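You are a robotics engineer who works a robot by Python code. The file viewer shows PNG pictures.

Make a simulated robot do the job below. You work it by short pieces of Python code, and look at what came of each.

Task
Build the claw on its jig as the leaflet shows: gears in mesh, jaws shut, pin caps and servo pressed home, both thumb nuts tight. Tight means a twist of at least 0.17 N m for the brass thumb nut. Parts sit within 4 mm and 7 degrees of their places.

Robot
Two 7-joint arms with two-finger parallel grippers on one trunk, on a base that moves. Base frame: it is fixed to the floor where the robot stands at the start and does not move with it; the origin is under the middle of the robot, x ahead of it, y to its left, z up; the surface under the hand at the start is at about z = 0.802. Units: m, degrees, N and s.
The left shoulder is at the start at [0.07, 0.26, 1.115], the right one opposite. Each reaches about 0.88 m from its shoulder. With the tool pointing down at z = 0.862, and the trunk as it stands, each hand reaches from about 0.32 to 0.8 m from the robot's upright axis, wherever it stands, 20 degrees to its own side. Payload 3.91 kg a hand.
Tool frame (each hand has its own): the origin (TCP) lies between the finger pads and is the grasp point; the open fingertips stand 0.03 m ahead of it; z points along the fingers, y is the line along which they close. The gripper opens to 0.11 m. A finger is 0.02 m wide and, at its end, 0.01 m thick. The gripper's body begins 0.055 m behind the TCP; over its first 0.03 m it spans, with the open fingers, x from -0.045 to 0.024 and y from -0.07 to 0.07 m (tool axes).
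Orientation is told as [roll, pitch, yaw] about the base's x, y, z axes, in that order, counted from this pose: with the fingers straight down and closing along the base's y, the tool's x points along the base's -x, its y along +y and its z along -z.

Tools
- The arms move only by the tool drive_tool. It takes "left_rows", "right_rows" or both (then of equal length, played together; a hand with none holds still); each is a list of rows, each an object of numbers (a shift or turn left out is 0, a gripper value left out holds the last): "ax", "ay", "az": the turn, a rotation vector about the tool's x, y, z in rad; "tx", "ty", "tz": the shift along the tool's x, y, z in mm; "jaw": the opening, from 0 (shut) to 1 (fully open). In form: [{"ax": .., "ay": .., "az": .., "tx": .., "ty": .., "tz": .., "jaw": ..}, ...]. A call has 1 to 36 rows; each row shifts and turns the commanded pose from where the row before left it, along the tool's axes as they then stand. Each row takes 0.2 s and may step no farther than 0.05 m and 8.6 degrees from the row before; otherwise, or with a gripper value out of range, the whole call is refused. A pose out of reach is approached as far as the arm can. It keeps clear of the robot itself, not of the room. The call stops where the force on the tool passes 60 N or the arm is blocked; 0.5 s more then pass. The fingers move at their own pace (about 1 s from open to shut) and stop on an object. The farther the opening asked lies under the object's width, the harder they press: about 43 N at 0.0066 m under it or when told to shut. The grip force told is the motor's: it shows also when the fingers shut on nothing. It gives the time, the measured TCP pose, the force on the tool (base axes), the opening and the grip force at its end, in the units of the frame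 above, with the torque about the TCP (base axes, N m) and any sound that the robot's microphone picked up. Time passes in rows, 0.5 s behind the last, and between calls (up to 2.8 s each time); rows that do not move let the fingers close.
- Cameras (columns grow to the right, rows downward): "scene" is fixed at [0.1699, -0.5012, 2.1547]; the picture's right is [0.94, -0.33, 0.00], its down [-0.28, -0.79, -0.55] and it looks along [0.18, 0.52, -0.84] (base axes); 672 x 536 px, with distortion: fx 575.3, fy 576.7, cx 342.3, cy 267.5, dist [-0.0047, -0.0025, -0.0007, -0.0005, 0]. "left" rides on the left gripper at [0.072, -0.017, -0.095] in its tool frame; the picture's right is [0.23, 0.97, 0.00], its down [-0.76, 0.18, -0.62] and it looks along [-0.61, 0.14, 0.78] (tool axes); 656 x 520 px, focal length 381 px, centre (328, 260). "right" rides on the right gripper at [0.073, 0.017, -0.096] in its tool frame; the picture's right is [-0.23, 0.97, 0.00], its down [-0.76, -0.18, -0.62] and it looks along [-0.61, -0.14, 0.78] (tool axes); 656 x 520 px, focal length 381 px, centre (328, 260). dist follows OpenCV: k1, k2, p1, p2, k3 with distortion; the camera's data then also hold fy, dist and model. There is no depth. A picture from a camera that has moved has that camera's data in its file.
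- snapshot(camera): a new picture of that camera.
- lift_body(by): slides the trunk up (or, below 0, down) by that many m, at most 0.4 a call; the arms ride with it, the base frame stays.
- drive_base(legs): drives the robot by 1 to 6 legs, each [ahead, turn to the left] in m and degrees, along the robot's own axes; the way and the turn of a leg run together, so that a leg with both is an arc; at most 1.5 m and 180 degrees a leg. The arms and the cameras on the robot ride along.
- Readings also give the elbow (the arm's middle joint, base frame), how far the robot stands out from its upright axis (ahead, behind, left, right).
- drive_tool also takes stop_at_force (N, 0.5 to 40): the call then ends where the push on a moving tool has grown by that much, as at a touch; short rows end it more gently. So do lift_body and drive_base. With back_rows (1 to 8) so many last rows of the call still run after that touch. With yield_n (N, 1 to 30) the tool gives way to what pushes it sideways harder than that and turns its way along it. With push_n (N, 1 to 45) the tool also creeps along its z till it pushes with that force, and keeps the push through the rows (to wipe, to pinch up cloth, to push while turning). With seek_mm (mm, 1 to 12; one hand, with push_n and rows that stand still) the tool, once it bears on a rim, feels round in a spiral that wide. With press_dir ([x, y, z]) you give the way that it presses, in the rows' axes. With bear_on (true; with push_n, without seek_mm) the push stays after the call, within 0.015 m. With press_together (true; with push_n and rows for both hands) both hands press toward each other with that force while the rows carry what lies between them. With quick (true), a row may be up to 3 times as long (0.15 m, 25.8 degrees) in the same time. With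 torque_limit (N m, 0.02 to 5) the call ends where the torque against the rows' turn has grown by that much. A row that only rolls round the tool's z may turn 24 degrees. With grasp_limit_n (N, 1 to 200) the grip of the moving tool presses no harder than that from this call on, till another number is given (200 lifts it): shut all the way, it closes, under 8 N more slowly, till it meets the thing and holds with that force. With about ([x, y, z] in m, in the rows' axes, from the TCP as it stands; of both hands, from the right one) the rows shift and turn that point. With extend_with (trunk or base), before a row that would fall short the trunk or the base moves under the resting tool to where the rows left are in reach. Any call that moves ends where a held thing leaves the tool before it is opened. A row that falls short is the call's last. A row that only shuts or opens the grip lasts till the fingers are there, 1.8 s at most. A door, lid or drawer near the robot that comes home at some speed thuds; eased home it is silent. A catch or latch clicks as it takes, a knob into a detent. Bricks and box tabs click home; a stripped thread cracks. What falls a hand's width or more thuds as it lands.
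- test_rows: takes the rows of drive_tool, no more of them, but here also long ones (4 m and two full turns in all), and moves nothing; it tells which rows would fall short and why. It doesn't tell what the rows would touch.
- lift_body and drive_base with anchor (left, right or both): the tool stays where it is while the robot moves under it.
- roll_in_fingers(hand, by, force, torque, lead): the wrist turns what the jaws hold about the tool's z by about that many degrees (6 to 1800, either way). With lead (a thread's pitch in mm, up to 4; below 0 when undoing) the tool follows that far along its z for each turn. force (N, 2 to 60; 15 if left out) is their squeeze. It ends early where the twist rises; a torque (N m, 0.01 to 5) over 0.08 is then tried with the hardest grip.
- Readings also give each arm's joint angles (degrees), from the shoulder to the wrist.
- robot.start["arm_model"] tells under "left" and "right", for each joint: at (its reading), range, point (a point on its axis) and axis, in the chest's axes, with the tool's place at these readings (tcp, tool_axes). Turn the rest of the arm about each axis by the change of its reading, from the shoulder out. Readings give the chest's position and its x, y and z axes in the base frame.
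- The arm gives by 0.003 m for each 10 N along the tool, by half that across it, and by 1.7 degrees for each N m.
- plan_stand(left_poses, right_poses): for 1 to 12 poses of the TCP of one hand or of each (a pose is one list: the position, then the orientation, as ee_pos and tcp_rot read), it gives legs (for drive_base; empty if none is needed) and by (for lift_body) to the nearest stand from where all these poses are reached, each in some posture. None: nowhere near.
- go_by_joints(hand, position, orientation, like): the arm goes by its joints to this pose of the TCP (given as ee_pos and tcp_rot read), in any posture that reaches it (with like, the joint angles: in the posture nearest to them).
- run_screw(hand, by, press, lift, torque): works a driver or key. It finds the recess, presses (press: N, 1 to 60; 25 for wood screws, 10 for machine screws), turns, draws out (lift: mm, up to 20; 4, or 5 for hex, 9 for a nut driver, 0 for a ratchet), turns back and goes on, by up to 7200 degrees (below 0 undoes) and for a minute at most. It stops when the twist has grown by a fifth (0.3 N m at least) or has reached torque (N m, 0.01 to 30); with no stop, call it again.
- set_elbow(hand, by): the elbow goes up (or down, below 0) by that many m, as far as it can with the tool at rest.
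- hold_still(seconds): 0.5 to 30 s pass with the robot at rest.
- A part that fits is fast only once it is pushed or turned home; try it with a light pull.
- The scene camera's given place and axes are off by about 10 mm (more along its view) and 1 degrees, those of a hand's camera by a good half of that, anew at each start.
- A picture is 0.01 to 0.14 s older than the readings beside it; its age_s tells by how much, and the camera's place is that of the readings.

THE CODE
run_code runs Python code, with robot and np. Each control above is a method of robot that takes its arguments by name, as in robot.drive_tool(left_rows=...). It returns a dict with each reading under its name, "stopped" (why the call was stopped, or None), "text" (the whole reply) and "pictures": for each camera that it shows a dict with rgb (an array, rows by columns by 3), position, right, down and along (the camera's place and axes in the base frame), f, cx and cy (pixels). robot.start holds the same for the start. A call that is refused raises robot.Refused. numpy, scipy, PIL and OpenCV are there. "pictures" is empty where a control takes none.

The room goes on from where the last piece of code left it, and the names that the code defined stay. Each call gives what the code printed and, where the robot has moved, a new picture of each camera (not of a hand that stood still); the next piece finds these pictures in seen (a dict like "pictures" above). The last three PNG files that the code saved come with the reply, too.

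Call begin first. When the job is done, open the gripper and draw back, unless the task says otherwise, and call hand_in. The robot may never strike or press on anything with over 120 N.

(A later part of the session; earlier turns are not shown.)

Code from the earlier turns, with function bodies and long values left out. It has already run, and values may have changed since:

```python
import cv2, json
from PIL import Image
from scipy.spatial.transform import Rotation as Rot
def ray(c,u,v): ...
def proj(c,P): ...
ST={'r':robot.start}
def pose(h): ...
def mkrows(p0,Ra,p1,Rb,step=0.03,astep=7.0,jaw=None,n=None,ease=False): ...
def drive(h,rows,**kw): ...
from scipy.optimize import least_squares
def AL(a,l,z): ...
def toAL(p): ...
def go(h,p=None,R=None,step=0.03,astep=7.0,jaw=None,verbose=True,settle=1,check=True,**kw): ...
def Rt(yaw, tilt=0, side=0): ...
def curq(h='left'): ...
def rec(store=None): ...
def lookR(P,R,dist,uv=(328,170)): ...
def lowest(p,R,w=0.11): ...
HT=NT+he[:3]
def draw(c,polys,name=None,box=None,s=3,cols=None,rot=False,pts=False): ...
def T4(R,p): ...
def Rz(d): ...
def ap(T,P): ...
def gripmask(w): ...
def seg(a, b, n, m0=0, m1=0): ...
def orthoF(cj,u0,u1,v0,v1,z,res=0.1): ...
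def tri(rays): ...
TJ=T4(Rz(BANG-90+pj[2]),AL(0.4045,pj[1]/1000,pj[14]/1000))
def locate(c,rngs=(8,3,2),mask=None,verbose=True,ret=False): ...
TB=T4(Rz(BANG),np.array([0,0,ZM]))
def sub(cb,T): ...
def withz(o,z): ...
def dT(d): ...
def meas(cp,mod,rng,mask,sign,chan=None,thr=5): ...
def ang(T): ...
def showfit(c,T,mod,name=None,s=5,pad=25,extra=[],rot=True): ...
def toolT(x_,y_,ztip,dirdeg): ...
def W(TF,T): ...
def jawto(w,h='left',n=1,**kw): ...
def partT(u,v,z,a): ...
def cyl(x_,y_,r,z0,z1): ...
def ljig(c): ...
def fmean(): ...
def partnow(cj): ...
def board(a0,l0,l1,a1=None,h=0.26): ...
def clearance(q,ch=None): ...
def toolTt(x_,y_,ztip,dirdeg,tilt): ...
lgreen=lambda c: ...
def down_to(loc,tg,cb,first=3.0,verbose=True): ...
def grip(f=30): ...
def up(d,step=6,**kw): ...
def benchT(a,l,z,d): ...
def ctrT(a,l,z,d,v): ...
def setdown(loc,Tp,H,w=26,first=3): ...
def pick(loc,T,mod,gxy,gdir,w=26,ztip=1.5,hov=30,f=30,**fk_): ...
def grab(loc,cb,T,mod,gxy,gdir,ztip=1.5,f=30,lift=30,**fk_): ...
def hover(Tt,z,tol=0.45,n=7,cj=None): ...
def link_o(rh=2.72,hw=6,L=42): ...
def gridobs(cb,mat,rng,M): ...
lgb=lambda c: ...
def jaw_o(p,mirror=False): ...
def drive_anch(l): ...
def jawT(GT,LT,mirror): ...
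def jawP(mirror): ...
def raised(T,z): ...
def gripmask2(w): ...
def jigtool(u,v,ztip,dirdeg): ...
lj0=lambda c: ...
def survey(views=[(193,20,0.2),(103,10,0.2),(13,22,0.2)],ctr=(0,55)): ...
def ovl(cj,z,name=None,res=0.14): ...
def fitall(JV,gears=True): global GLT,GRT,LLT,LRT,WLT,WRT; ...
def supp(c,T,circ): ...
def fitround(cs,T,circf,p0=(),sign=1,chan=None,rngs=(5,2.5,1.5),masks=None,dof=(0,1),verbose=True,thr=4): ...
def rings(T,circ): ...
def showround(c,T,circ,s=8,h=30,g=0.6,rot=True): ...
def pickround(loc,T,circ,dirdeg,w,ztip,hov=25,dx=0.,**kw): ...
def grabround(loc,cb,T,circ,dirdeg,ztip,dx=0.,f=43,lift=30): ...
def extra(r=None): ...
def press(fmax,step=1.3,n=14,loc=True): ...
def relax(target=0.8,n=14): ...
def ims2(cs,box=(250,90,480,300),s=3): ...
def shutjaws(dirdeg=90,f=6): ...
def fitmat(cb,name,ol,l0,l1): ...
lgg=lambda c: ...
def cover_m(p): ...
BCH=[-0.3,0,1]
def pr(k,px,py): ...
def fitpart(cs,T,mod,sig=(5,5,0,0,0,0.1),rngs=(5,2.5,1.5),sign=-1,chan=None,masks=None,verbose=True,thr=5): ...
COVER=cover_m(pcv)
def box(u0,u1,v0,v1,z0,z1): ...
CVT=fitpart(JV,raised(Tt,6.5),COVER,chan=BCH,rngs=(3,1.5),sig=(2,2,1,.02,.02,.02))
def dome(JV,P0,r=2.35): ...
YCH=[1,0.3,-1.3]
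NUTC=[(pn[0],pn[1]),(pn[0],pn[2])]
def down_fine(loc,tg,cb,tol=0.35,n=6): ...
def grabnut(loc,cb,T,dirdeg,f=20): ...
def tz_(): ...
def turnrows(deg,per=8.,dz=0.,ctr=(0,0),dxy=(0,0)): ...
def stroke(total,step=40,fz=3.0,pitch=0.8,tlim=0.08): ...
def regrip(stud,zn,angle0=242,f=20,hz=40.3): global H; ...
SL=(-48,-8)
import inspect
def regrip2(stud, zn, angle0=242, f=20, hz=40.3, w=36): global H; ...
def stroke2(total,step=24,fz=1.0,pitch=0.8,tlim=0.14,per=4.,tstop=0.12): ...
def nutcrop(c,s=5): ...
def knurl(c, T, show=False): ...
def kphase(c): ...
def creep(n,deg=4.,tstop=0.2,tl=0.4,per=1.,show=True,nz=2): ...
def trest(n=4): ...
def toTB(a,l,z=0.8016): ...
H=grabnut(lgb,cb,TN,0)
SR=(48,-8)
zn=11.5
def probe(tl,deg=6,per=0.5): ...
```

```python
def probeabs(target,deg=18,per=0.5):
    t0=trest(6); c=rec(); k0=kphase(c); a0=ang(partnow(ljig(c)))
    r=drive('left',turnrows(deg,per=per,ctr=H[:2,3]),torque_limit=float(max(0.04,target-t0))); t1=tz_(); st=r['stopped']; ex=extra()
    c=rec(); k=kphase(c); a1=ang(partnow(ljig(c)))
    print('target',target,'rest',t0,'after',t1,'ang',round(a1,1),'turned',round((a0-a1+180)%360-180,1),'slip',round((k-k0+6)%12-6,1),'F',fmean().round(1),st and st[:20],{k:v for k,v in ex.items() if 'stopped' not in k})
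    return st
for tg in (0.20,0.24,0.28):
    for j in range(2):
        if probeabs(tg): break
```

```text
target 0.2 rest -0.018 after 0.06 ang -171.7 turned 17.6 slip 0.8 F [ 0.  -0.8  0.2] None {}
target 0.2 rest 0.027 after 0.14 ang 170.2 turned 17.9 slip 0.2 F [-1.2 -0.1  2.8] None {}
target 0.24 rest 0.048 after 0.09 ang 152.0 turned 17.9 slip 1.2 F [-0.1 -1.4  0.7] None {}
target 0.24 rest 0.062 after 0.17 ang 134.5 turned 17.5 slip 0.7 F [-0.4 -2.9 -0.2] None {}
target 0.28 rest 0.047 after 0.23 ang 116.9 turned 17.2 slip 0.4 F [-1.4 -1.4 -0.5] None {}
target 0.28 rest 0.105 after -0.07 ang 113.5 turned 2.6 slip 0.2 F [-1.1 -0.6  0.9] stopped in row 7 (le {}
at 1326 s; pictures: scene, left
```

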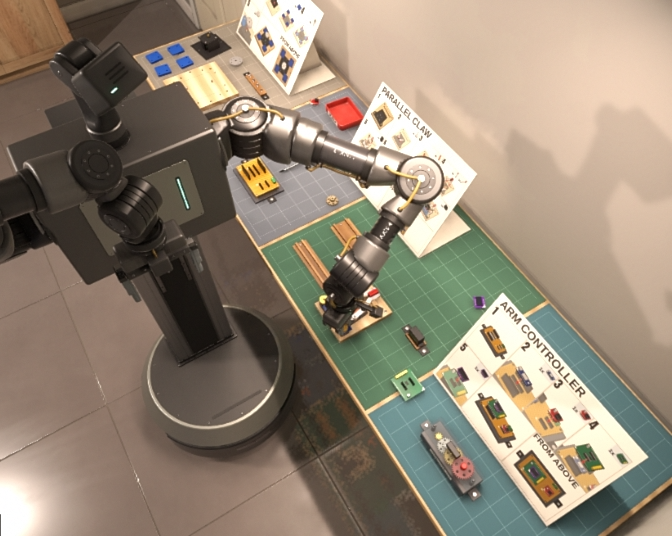

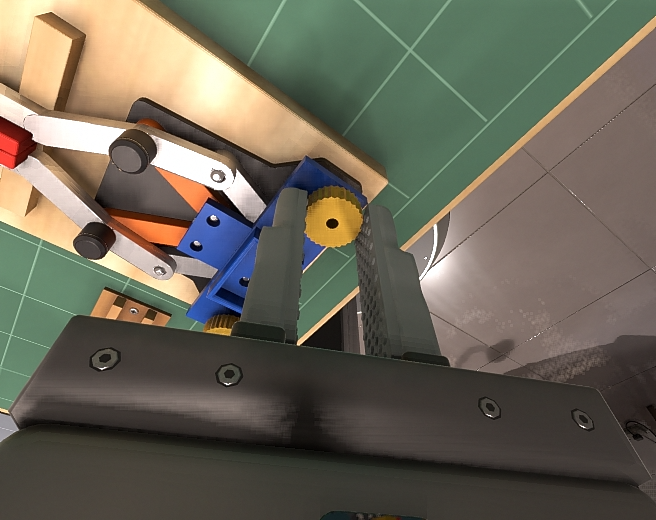

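```python
for tl in (0.22,0.26,0.30,0.30):
    st,t0=probe(tl,deg=10)
print(extra())
```

```text
limit 0.22 rest -0.042 after -0.04 ang 112.9 turned 0.7 slip 0.1 F [ 0.  -0.8  0.2] stopped in row 4 (le {}
limit 0.26 rest -0.045 after -0.07 ang 112.2 turned 0.7 slip 0.0 F [ 0.1 -0.2  0.3] stopped in row 4 (le {}
limit 0.3 rest -0.03 after 0.15 ang 102.9 turned 9.4 slip 0.2 F [0.3 0.4 0.5] None {}
limit 0.3 rest 0.077 after 0.11 ang 92.7 turned 9.9 slip 0.4 F [-0.7 -1.6 -3.6] None {}
{}
at 1348 s; pictures: scene, left
```

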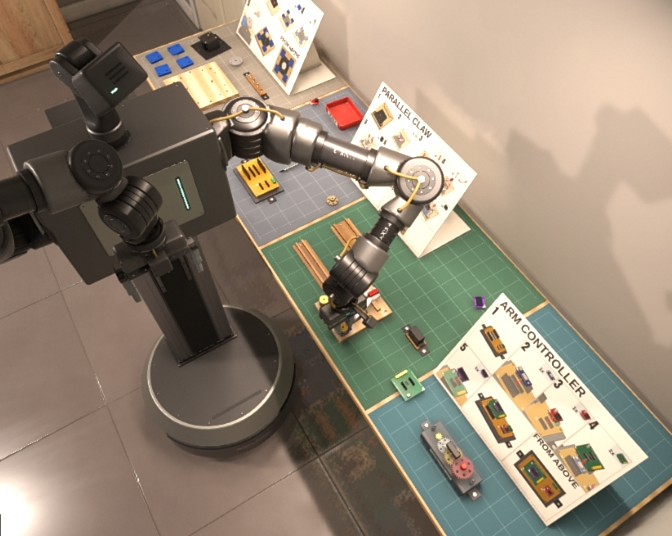

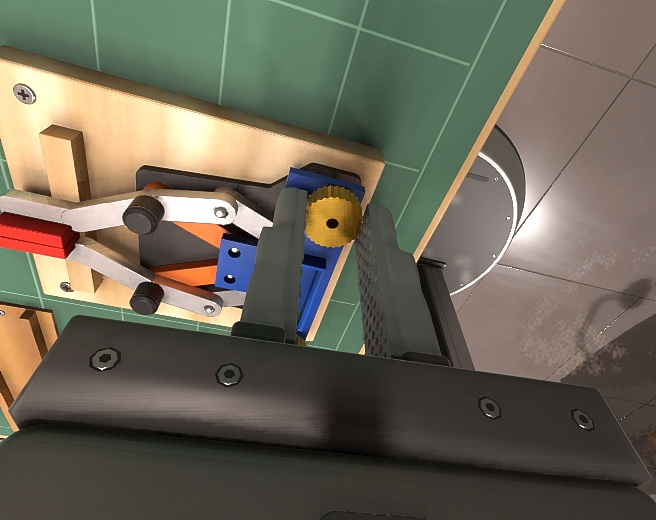

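```python
for tl in (0.08,0.26,0.30,0.30):
    st,t0=probe(tl,deg=8)
print(extra())
```

```text
limit 0.08 rest 0.098 after 0.01 ang 92.3 turned 0.3 slip 0.0 F [-0.9 -0.3  0.9] stopped in row 2 (le {}
limit 0.26 rest -0.053 after -0.08 ang 91.7 turned 0.7 slip 0.1 F [-0.9 -0.7  0.8] stopped in row 4 (le {}
limit 0.3 rest -0.043 after -0.06 ang 88.0 turned 3.9 slip 0.0 F [0.  0.5 1.9] stopped in row 10 (l {}
limit 0.3 rest -0.025 after -0.06 ang 86.4 turned 1.6 slip 0.0 F [ 0.4 -0.7  0.2] stopped in row 5 (le {}
{'stopped': 'stopped in row 5 (left hand): the torque grew by the amount asked; the commanded pose is now the measured one', 'stopped in row 5 (left hand)': 'the torque grew by the amount asked; the commanded pose is now the measured one'}
at 1361 s; pictures: scene, left
```

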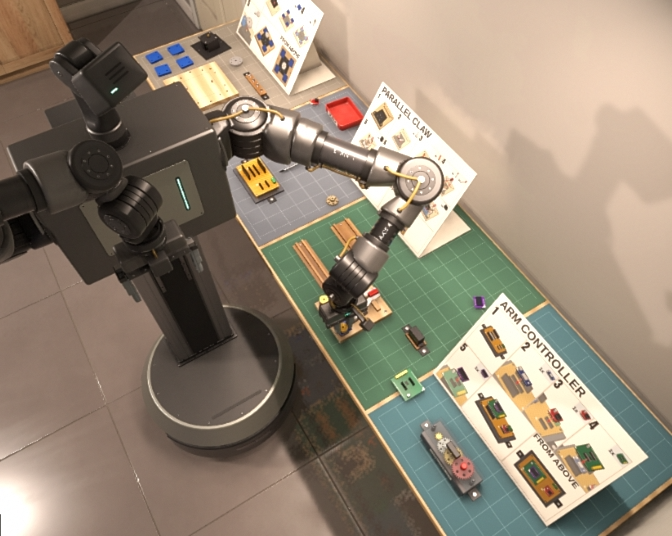

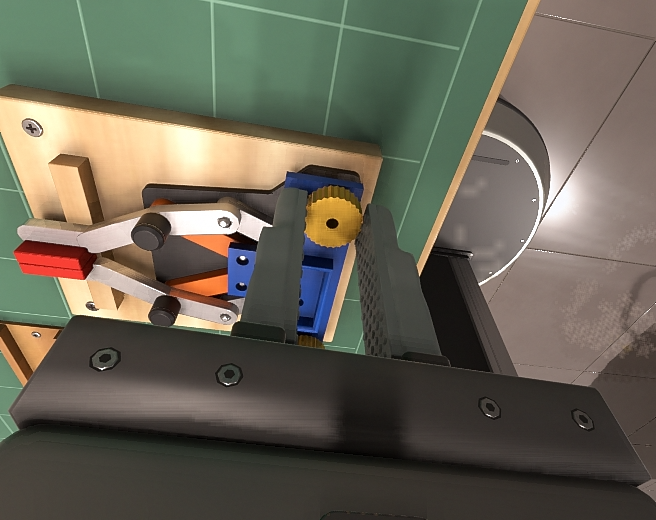

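```python
jawto(40); print(extra()); up(50,step=8)
JV=survey(views=[(103,10,0.2),(193,20,0.2),(13,22,0.2)],ctr=(0,30))
```

```text
{}
at 1375 s; pictures: scene, left
```

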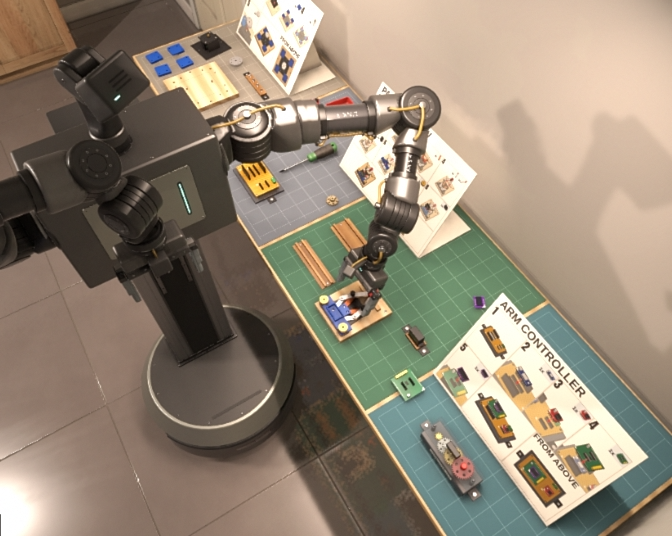

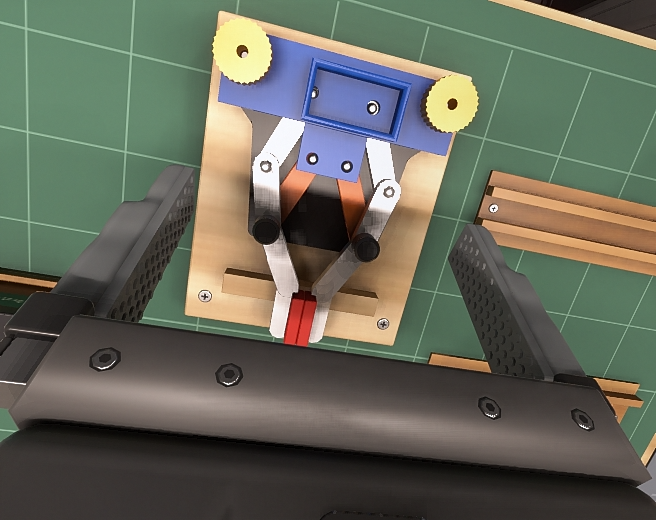

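```python
print(CVT[:3,3].round(2))
CVT2=fitpart(JV,CVT,COVER,sig=(1,1,1,0.02,0.02,0.02),rngs=(3,1.5),chan=BCH); print(CVT2[:3,3].round(2),np.degrees(Rot.from_matrix(CVT2[:3,:3]).as_rotvec()).round(2))
for s_ in (SL,SR):
    Tn,_=fitround(JV,partT(s_[0],s_[1],11.6,0),lambda p:NUTC,dof=(0,1,2),sign=-1,chan=YCH,rngs=(3,2,1.5)); print(Tn[:3,3].round(2))
fitall(JV,gears=False)
ims=[orthoF(c,-40,30,-20,20,19.6,0.08) for c in JV]
def mark(im):
    im=np.ascontiguousarray(im)
    P=ap(CVT2,np.array([[-25.6,-10.4,13],[15.5,-10.4,13],[15.5,10.4,13],[-25.6,10.4,13]]))
    q=np.c_[(P[:,0]+40)/0.08,(20-P[:,1])/0.08]; cv2.polylines(im,[np.round(q).astype(np.int32)],True,(255,255,0),1); return im
Image.fromarray(np.vstack([mark(i) for i in ims])).save('a.png')
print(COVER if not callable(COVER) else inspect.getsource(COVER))
```

```text
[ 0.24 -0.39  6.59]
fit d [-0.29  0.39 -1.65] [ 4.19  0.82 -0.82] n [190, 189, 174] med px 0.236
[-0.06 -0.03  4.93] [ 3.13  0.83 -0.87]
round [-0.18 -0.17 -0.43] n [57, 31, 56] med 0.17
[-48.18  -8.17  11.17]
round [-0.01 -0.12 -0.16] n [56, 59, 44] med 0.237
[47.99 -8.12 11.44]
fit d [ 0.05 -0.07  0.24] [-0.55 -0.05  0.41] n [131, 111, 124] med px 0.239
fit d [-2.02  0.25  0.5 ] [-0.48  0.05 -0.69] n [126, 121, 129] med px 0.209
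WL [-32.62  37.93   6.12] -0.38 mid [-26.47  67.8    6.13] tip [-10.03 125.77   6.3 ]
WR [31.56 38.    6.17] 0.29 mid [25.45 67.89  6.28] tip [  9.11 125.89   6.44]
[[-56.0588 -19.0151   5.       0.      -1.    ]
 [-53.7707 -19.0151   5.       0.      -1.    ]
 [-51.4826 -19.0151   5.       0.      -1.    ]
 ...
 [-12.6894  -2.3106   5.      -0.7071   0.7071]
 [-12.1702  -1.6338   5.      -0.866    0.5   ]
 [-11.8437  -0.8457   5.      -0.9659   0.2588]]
at 1375 s; pictures: a.png
```

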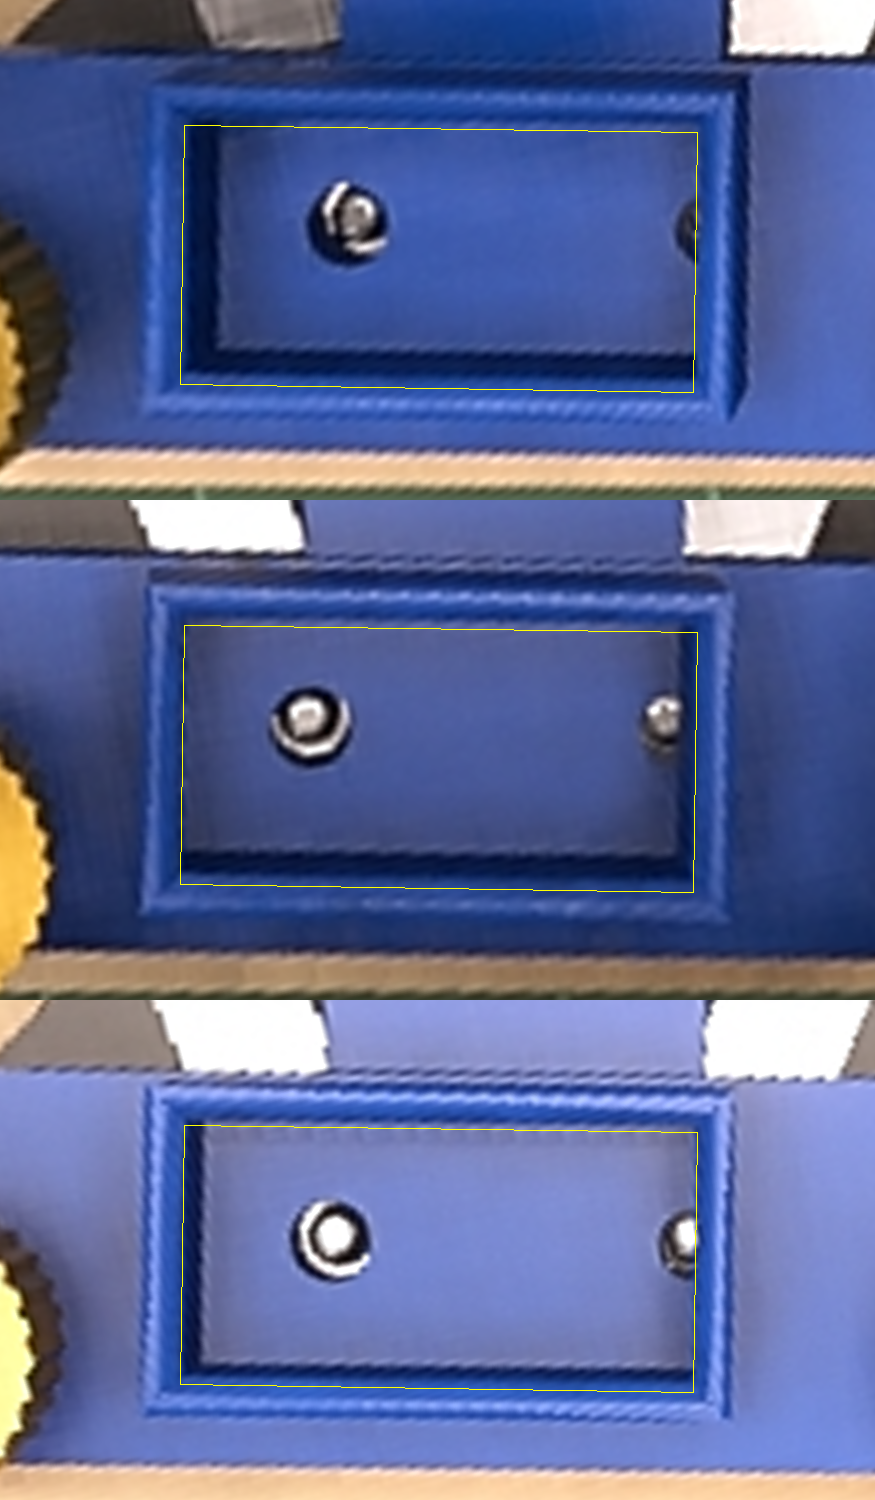

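```python
def nutmask(c):
    m=np.zeros((520,656),np.uint8)
    for s_ in (SL,SR):
        P=ap(T4(np.eye(3),[s_[0],s_[1],11.3]),cyl(0,0,13,3,14)); cv2.fillConvexPoly(m,cv2.convexHull(np.round(proj(c,P)).astype(np.int32)),1)
    return cv2.dilate(m,np.ones((7,7),np.uint8))>0
MS=[gripmask(c['w'])|nutmask(c) for c in JV]
CVT2=fitpart(JV,CVT,COVER,sig=(1,1,1,0.02,0.02,0.02),rngs=(3,1.5),chan=BCH,masks=MS); print(CVT2[:3,3].round(2),np.degrees(Rot.from_matrix(CVT2[:3,:3]).as_rotvec()).round(2))
for i,c in enumerate(JV): showfit(c,CVT2,COVER,'abc'[i]+'.png',s=4,extra=[ap(CVT,COVER[:,:3])],rot=False)
```

```text
fit d [-0.29  0.38 -1.68] [ 4.14  0.76 -0.81] n [175, 175, 163] med px 0.224
[-0.05 -0.04  4.9 ] [ 3.08  0.76 -0.86]
at 1375 s; pictures: a.png, b.png, c.png
```

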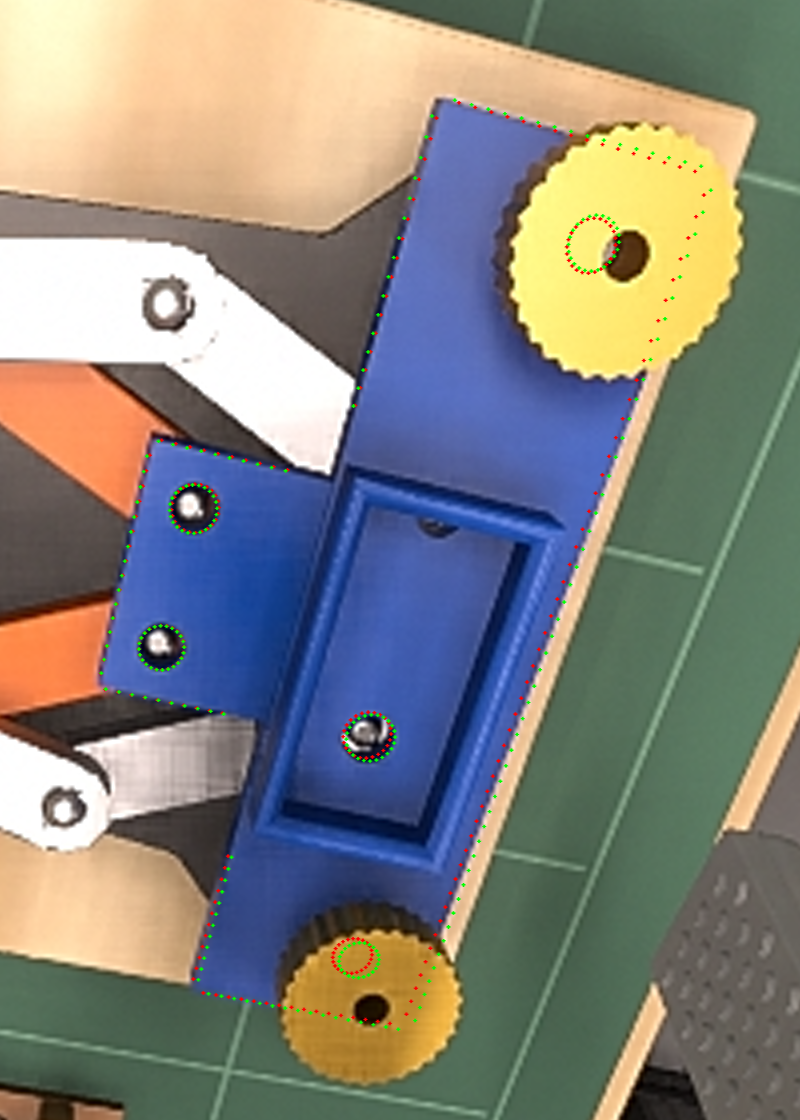

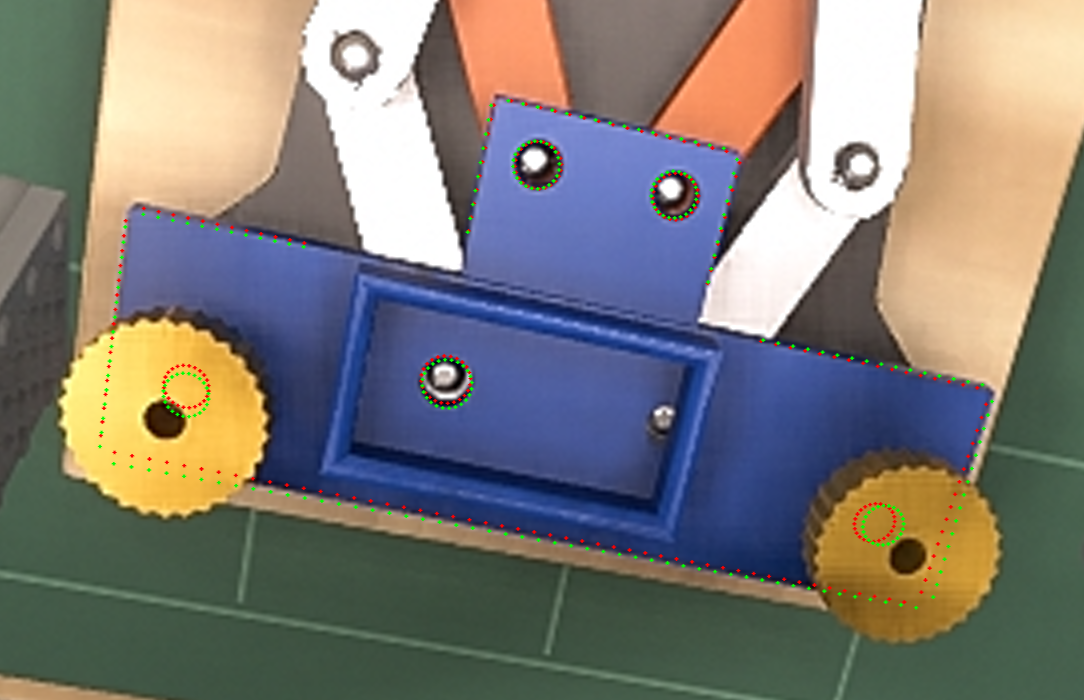

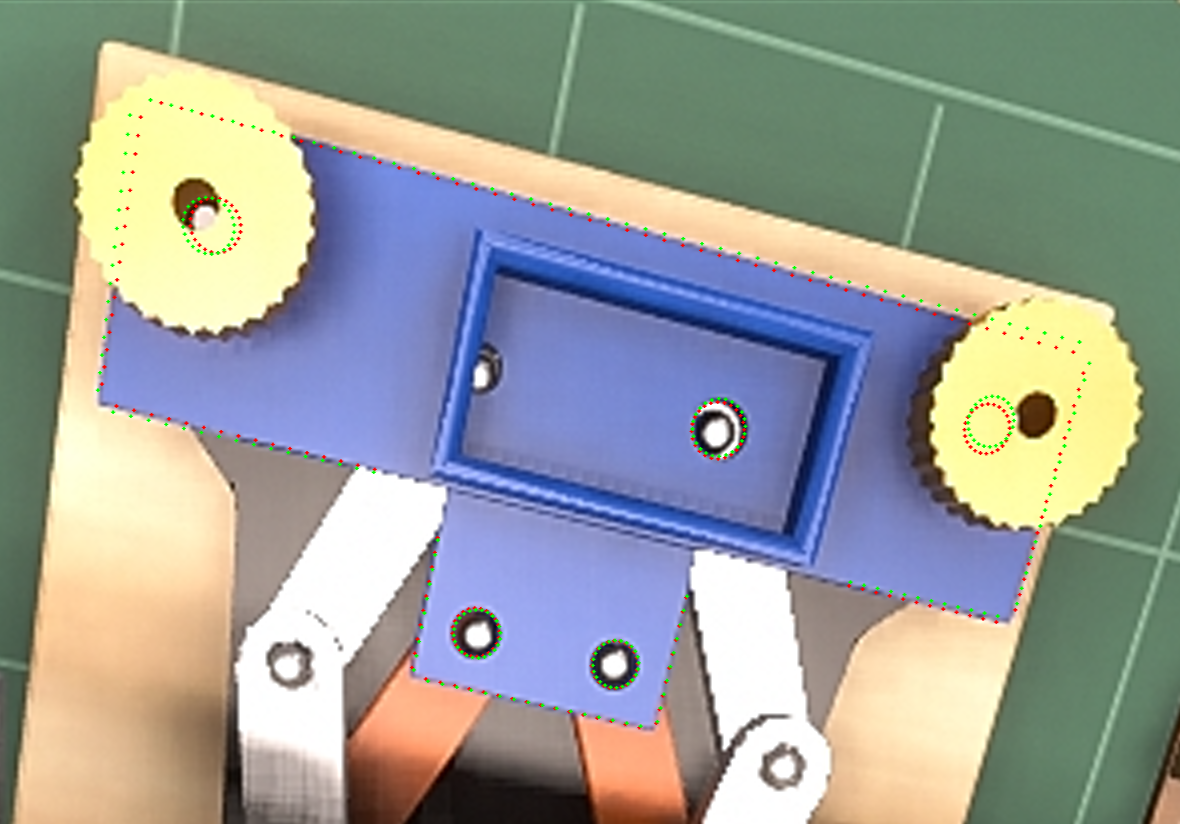

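```python
jawto(110)
R=Rt(13,-28); p=lookR(ap(TJ,[0,-0.012,0.008]),R,0.185,(328,130)); print(toAL(p),lowest(p,R), toAL(p+R@HT))
p0,R0_=pose('left'); go('left',[p0[0],p0[1],0.96],Rt(13,0),verbose=False)
print(robot.test_rows(left_rows=mkrows(*pose('left'),p,R,n=30))['text'])
```

```text
[0.3777 0.0977 0.9008] 0.8696477264730551 [0.2549 0.0763 0.9522]
every row is in reach
at 1377 s; pictures: scene, left
```

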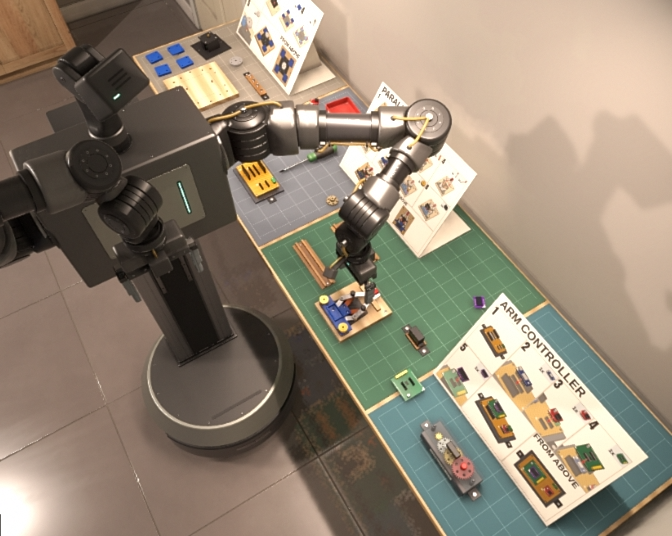

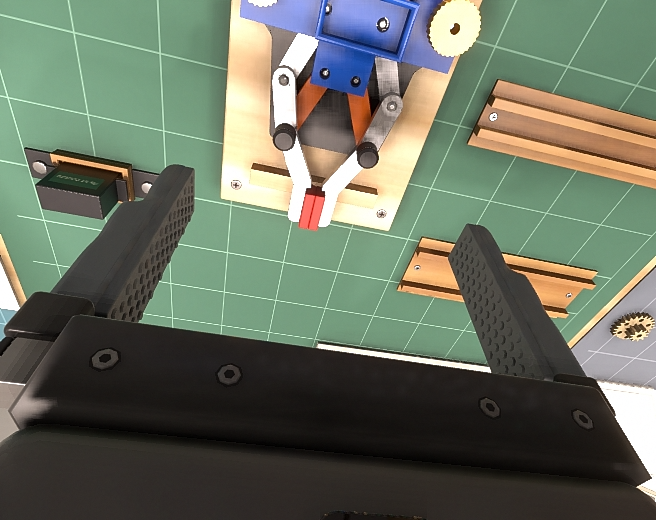

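```python
R=Rt(13,-28); p=lookR(ap(TJ,[0,-0.012,0.008]),R,0.22,(328,262)); print(toAL(p),lowest(p,R), toAL(p+R@HT))
pm=p.copy(); pm[2]=0.95
go('left',pm,R); go('left',p,R,settle=3,stop_at_force=10)
cL=locate(rec())
im=draw(cL,[ap(CVT2,COVER[:,:3]),ap(CVT,COVER[:,:3])],None,(190,200,470,320),5,cols=[(255,0,0),(0,255,0)],pts=True,rot=True)
im2=draw(cL,[],None,(190,200,470,320),5,rot=True)
Image.fromarray(np.vstack([im,im2])).save('a.png')
```

```text
[0.3146 0.0807 0.8625] 0.8313122220924066 [0.1919 0.0593 0.9139]
left [0.2881 0.1508 0.9488] [  0.1 -27.9  12.9] F [0.1, 0.8, 0.7] T [-0.01, 0.02, 0.0] w 0.11 g 0.1 J [99.3, 0.2, -133.9, 130.9, -72.9, -3.9, -55.5]
left [0.2867 0.1478 0.8616] [  0.1 -27.9  12.9] F [0.6, 0.0, 0.4] T [-0.01, -0.01, 0.01] w 0.11 g 0.0 J [87.6, -1.3, -140.1, 118.0, -71.0, -11.5, -61.6]
loc corr [-0.42 -0.51  0.58] [0.02 0.   0.01] n 138 457 med 0.052
at 1384 s; pictures: scene, left, a.png
```

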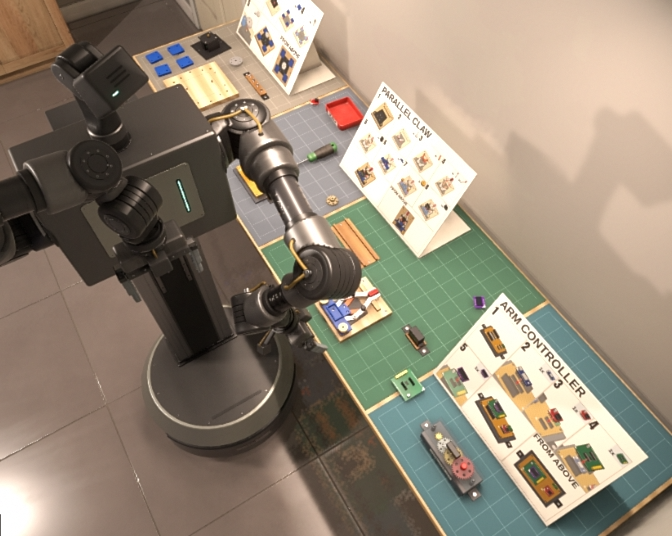

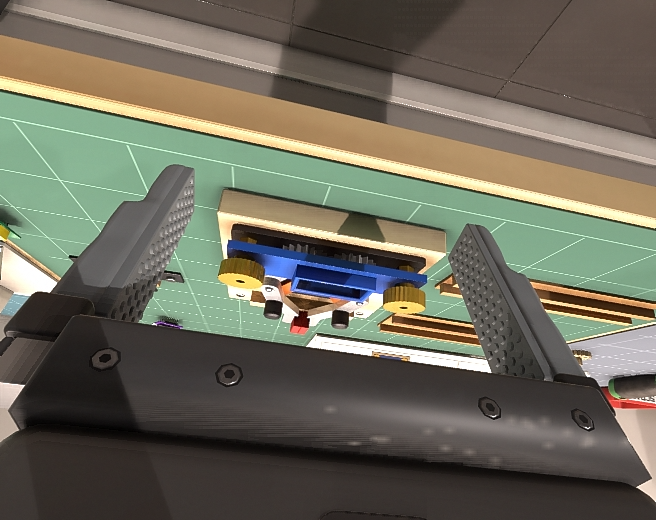

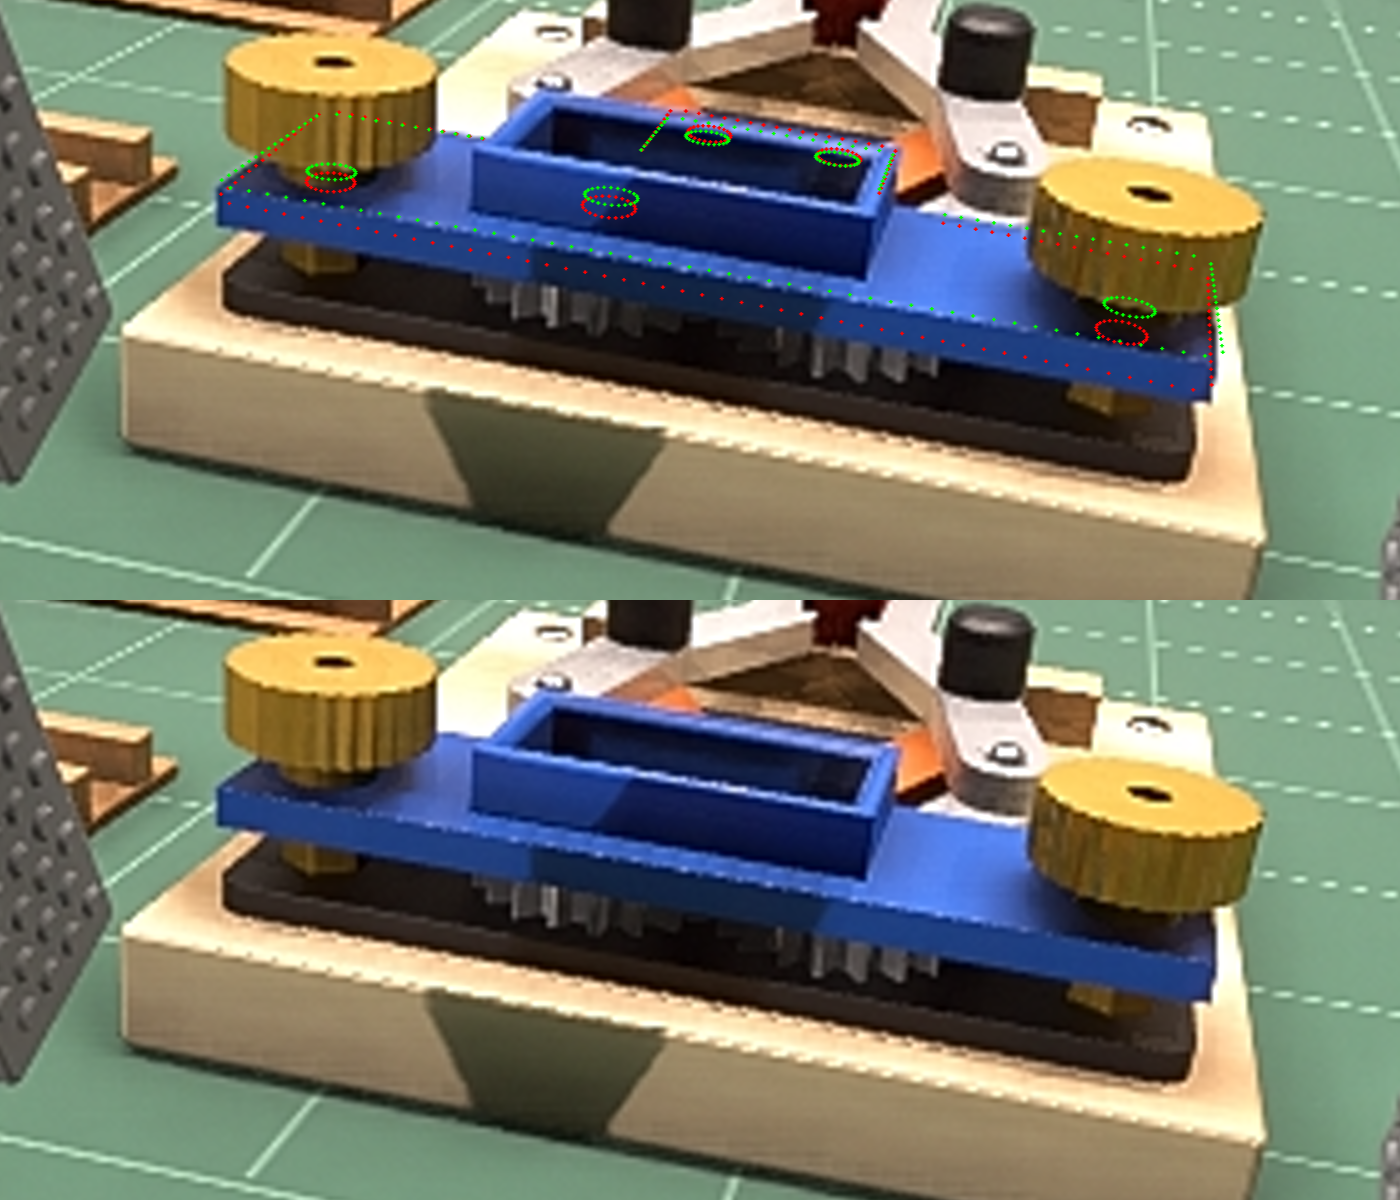

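```python
p0,R=pose('left'); go('left',[p0[0],p0[1],0.96],R,verbose=False)
go('left',AL(0.42,0.03,0.98),Rt(13,0),verbose=False)
SV=[]
for yaw,tilt,dist,uv in [(13,-20,0.2,(328,200)),(13,15,0.2,(328,165)),(-20,0,0.2,(328,165)),(55,0,0.2,(328,165))]:
    R=Rt(yaw,tilt); p=lookR(AL(0.55,-0.07,0.835),R,dist,uv); print(toAL(p).round(3),round(lowest(p,R),3),toAL(p+R@HT).round(3), robot.test_rows(left_rows=mkrows(*pose('left'),p,R,n=30))['text'])
```

```text
[ 0.512 -0.072  0.895] 0.863 [ 0.398 -0.093  0.963] every row is in reach
[ 0.57  -0.068  0.91 ] 0.878 [ 0.515 -0.09   1.031] every row is in reach
[ 0.551 -0.069  0.912] 0.882 [ 0.469 -0.041  1.015] every row is in reach
[ 0.549 -0.069  0.912] 0.882 [ 0.501 -0.141  1.015] every row is in reach
at 1386 s; pictures: scene, left
```

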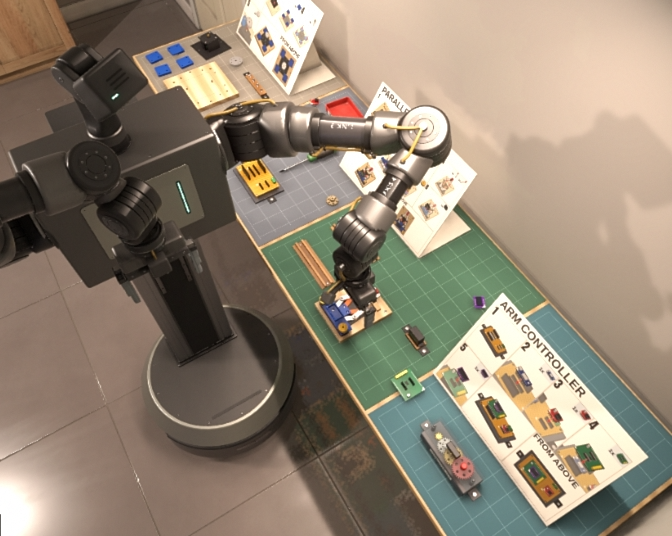

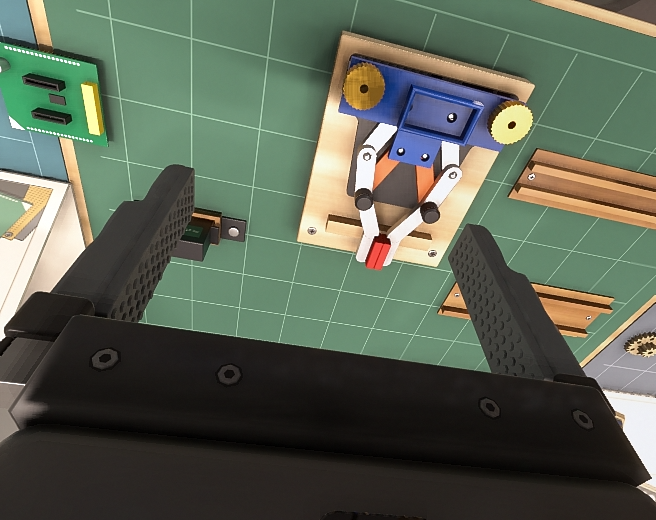

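```python
jawto(84)
SV=[]
for yaw,tilt,dist,uv in [(13,-20,0.21,(328,200)),(-20,0,0.2,(328,165)),(13,15,0.205,(328,165))]:
    R=Rt(yaw,tilt); p=lookR(AL(0.55,-0.065,0.835),R,dist,uv)
    pm=p.copy(); pm[2]=0.95; go('left',pm,R,verbose=False,stop_at_force=15); print(clearance(curq()))
    r=go('left',p,R,settle=3,stop_at_force=10); assert not r['stopped']; print(clearance(curq()))
    SV.append(lgb(rec()))
ims=[]
for c in SV:
    u,v=proj(c,np.array([550,-70,25.])); ims.append(draw(c,[],None,(int(u)-100,int(v)-80,int(u)+100,int(v)+80),4,rot=True))
for i,im in enumerate(ims): Image.fromarray((255*(im/255.)**0.65).astype(np.uint8)).save('abc'[i]+'.png')
```

```text
{'upper': np.float64(0.37), 'fore': np.float64(0.268), 'hand': np.float64(0.145), 'cam': np.float64(0.248), 'wall': np.float64(0.37)}
left [0.5092 0.0473 0.9005] [ -0.3 -20.4  12.9] F [0.0, -0.2, -0.2] T [0.0, 0.03, 0.02] w 0.0841 g 0.1 J [94.1, 37.6, -131.1, 97.8, -68.8, -12.4, -119.8]
{'upper': np.float64(0.34), 'fore': np.float64(0.246), 'hand': np.float64(0.127), 'cam': np.float64(0.224), 'wall': np.float64(0.374)}
{'upper': np.float64(0.342), 'fore': np.float64(0.192), 'hand': np.float64(0.124), 'cam': np.float64(0.23), 'wall': np.float64(0.291)}
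left [0.551  0.0621 0.912 ] [  0.2   0.1 -19.9] F [0.0, -0.6, -0.7] T [0.02, 0.0, 0.0] w 0.0841 g 0.1 J [99.3, 53.1, -133.9, 94.3, -53.4, 3.2, -173.1]
{'upper': np.float64(0.335), 'fore': np.float64(0.177), 'hand': np.float64(0.117), 'cam': np.float64(0.215), 'wall': np.float64(0.297)}
{'upper': np.float64(0.307), 'fore': np.float64(0.149), 'hand': np.float64(0.118), 'cam': np.float64(0.179), 'wall': np.float64(0.263)}
left [0.5683 0.065  0.9147] [ 0.4 15.  12.5] F [0.2, -0.2, 0.5] T [0.01, 0.0, 0.0] w 0.0841 g 0.0 J [93.4, 60.5, -124.2, 85.3, -52.6, 17.7, -154.0]
{'upper': np.float64(0.297), 'fore': np.float64(0.134), 'hand': np.float64(0.112), 'cam': np.float64(0.164), 'wall': np.float64(0.27)}
at 1406 s; pictures: scene, left, a.png, b.png, c.png
```

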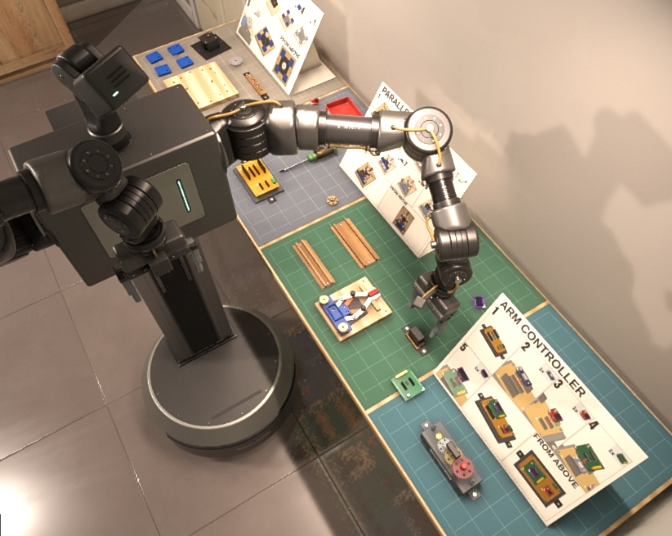

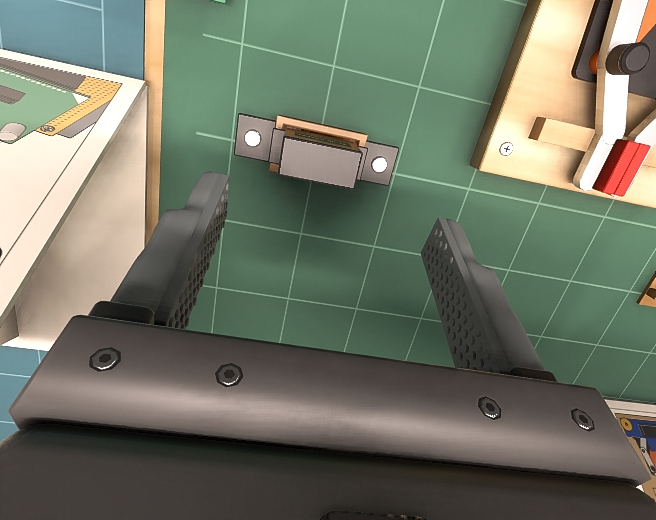

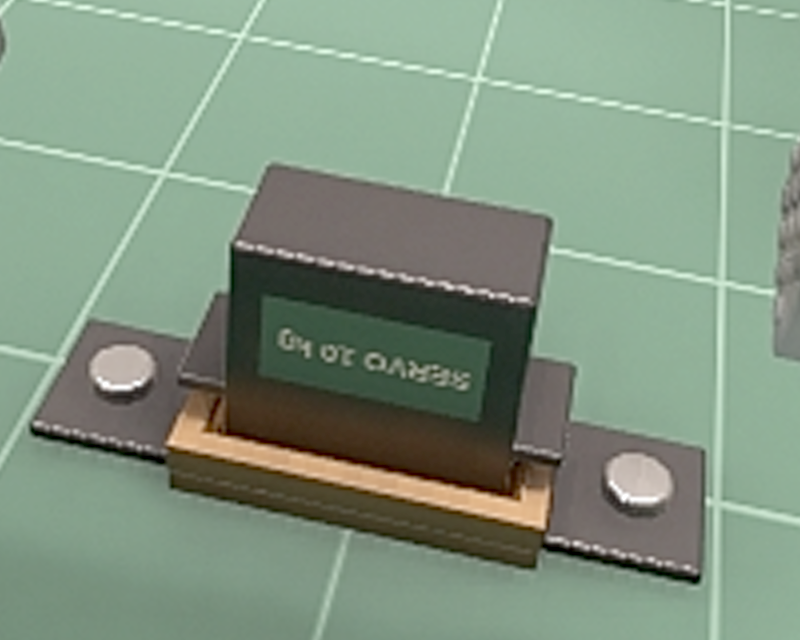

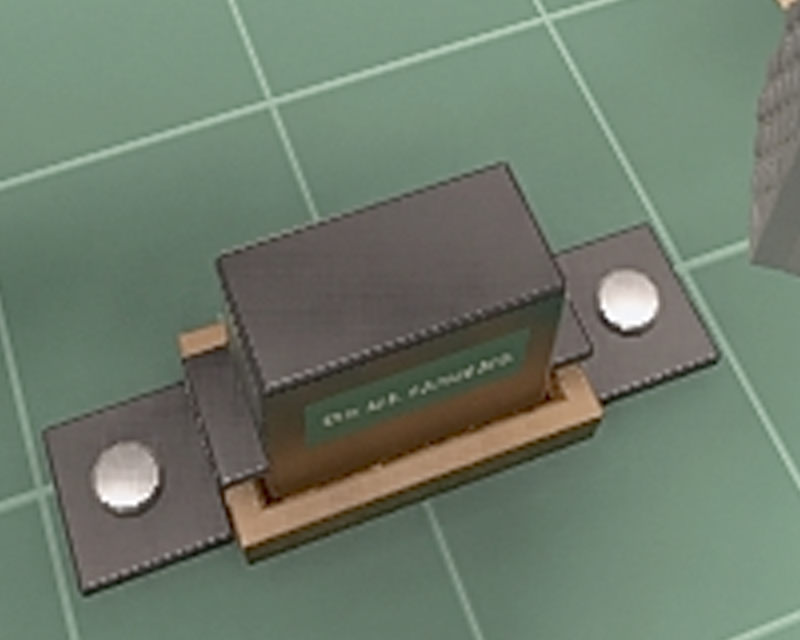

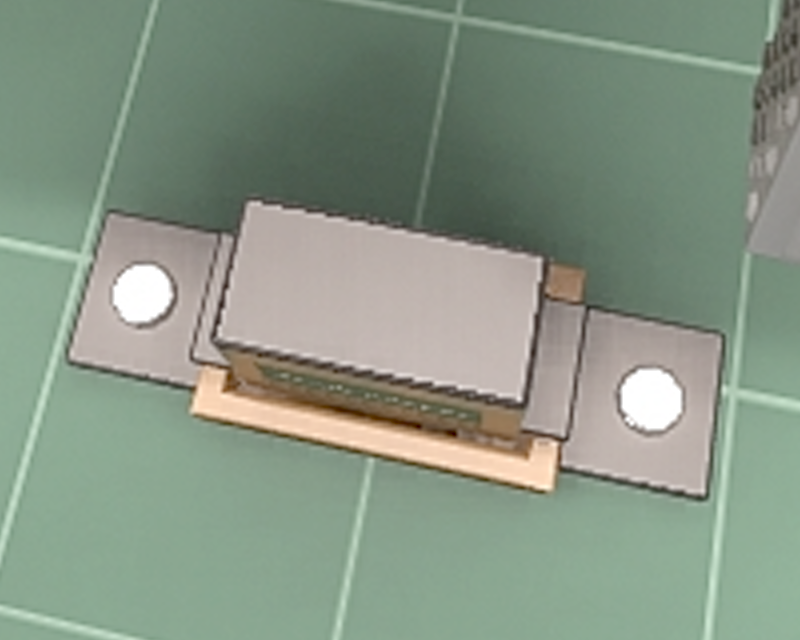

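```python
def px(i,x,y):
    c=SV[i]; u,v=proj(c,np.array([550,-70,25.])); return (int(u)-100+(799-x)/4,int(v)-80+(639-y)/4)
pts={'tFL':[(232,245),(267,393),(214,343)],'tFR':[(533,303),(563,287),(526,403)],'tBR':[(552,217),(505,162),(546,258)],'tBL':[(273,163),(217,260),(247,200)],
'fFL':[(179,376),(222,482),(190,358)],'fFR':[(564,457),(591,354),(568,438)],'fBR':[(575,365),None,(586,303)],'hFL':[(167,448),(245,543),(191,410)],'hFR':[(546,528),(603,417),(554,490)],
'bFL':[(31,426),(82,588),(68,358)],'bFR':[(700,573),(719,355),(706,496)]}
SP={}
for k,l in pts.items():
    P,e=tri([ray(SV[i],*px(i,*q)) if len(inspect.signature(ray).parameters)>2 else ray(SV[i],px(i,*q)) for i,q in enumerate(l) if q]); SP[k]=P; print(k,P.round(2),e)
```

```text
tFL [539.7  -49.31  40.77] [0.2, 0.14, 0.16]
tFR [540.46 -88.18  40.35] [0.24, 0.42, 0.38]
tBR [558.48 -88.26  40.73] [0.23, 0.17, 0.15]
tBL [558.25 -49.15  40.69] [0.35, 0.38, 0.04]
fFL [540.39 -42.2   15.56] [0.08, 0.14, 0.14]
fFR [540.37 -95.28  15.42] [0.44, 0.57, 0.16]
fBR [558.89 -95.24  15.31] [0.12, 0.12]
hFL [534.27 -42.8    8.19] [0.21, 0.36, 0.2]
hFR [533.94 -94.72   8.74] [0.28, 0.49, 0.23]
bFL [538.26 -21.21   1.88] [0.16, 0.09, 0.09]
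bFR [ 538.17 -116.13    2.4 ] [0.02, 0.11, 0.1]
at 1406 s; pictures: none, as the robot has not moved
```

```python
def rectm(hx,hy,z,n=(14,8),m=1.5):
    return withz(np.vstack([seg((-hx,-hy),(hx,-hy),n[0],m,m),seg((hx,-hy),(hx,hy),n[1],m,m),seg((hx,hy),(-hx,hy),n[0],m,m),seg((-hx,hy),(-hx,-hy),n[1],m,m)]),z)
# part frame: origin at the top centre, x = -l (jig u), y = +a (jig v)
TS=T4(Rz(-90),[549.2,-68.7,40.6])
def fitsize(cs,T,p0):
    p=np.array(p0,float)
    for it in range(2):
        OB=[]
        for c in cs:
            Tp=T@dT(np.r_[p[:3],0,0,p[3]]); m=rectm(p[4],p[5],0); q,n,ok=meas(sub(c,Tp),m,2.5,gripmask(c['w']),None,None,5); OB.append((q,n,ok))
        def rf(p):
            Tp=T@dT(np.r_[p[:3],0,0,p[3]]); m=rectm(p[4],p[5],0)
            return np.concatenate([((proj(c,ap(Tp,m[:,:3]))-q)*n).sum(1)[ok] for c,(q,n,ok) in zip(cs,OB)])
        s=least_squares(rf,p,loss='cauchy',f_scale=0.4); p=s.x
    print(p.round(3),np.median(np.abs(s.fun)).round(3),[o[2].sum() for o in OB]); return T@dT(np.r_[p[:3],0,0,p[3]]),p[4:]
TS,sz=fitsize(SV,TS,[0,0,0,0,19.8,9.7]); print(TS[:3,3].round(2),ang(TS))
go('left',AL(0.549,-0.0687,0.95),Rt(12.9,0),verbose=False)
go('left',*W(TB,toolT(TS[0,3],TS[1,3],52,ang(TS)+90)),jaw=56/110,settle=3,step=0.02); print(clearance(curq()))
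cb=lgb(rec()); showfit(cb,TS,rectm(sz[0],sz[1],0),'a.png',pad=60);
```

```text
[ 0.023  0.517 -0.416  0.011 20.03   9.315] 0.311 [np.int64(44), np.int64(44), np.int64(44)]
[549.72 -68.72  40.18] -89.34743936412676
left [0.5502 0.0545 0.8846] [ 0.7  0.1 13.5] F [0.0, 0.0, -0.2] T [0.02, 0.06, -0.01] w 0.0558 g 0.1 J [92.4, 52.1, -128.0, 89.5, -54.3, 2.2, -142.1]
{'upper': np.float64(0.319), 'fore': np.float64(0.162), 'hand': np.float64(0.106), 'cam': np.float64(0.175), 'wall': np.float64(0.303)}
at 1409 s; pictures: scene, left, a.png
```

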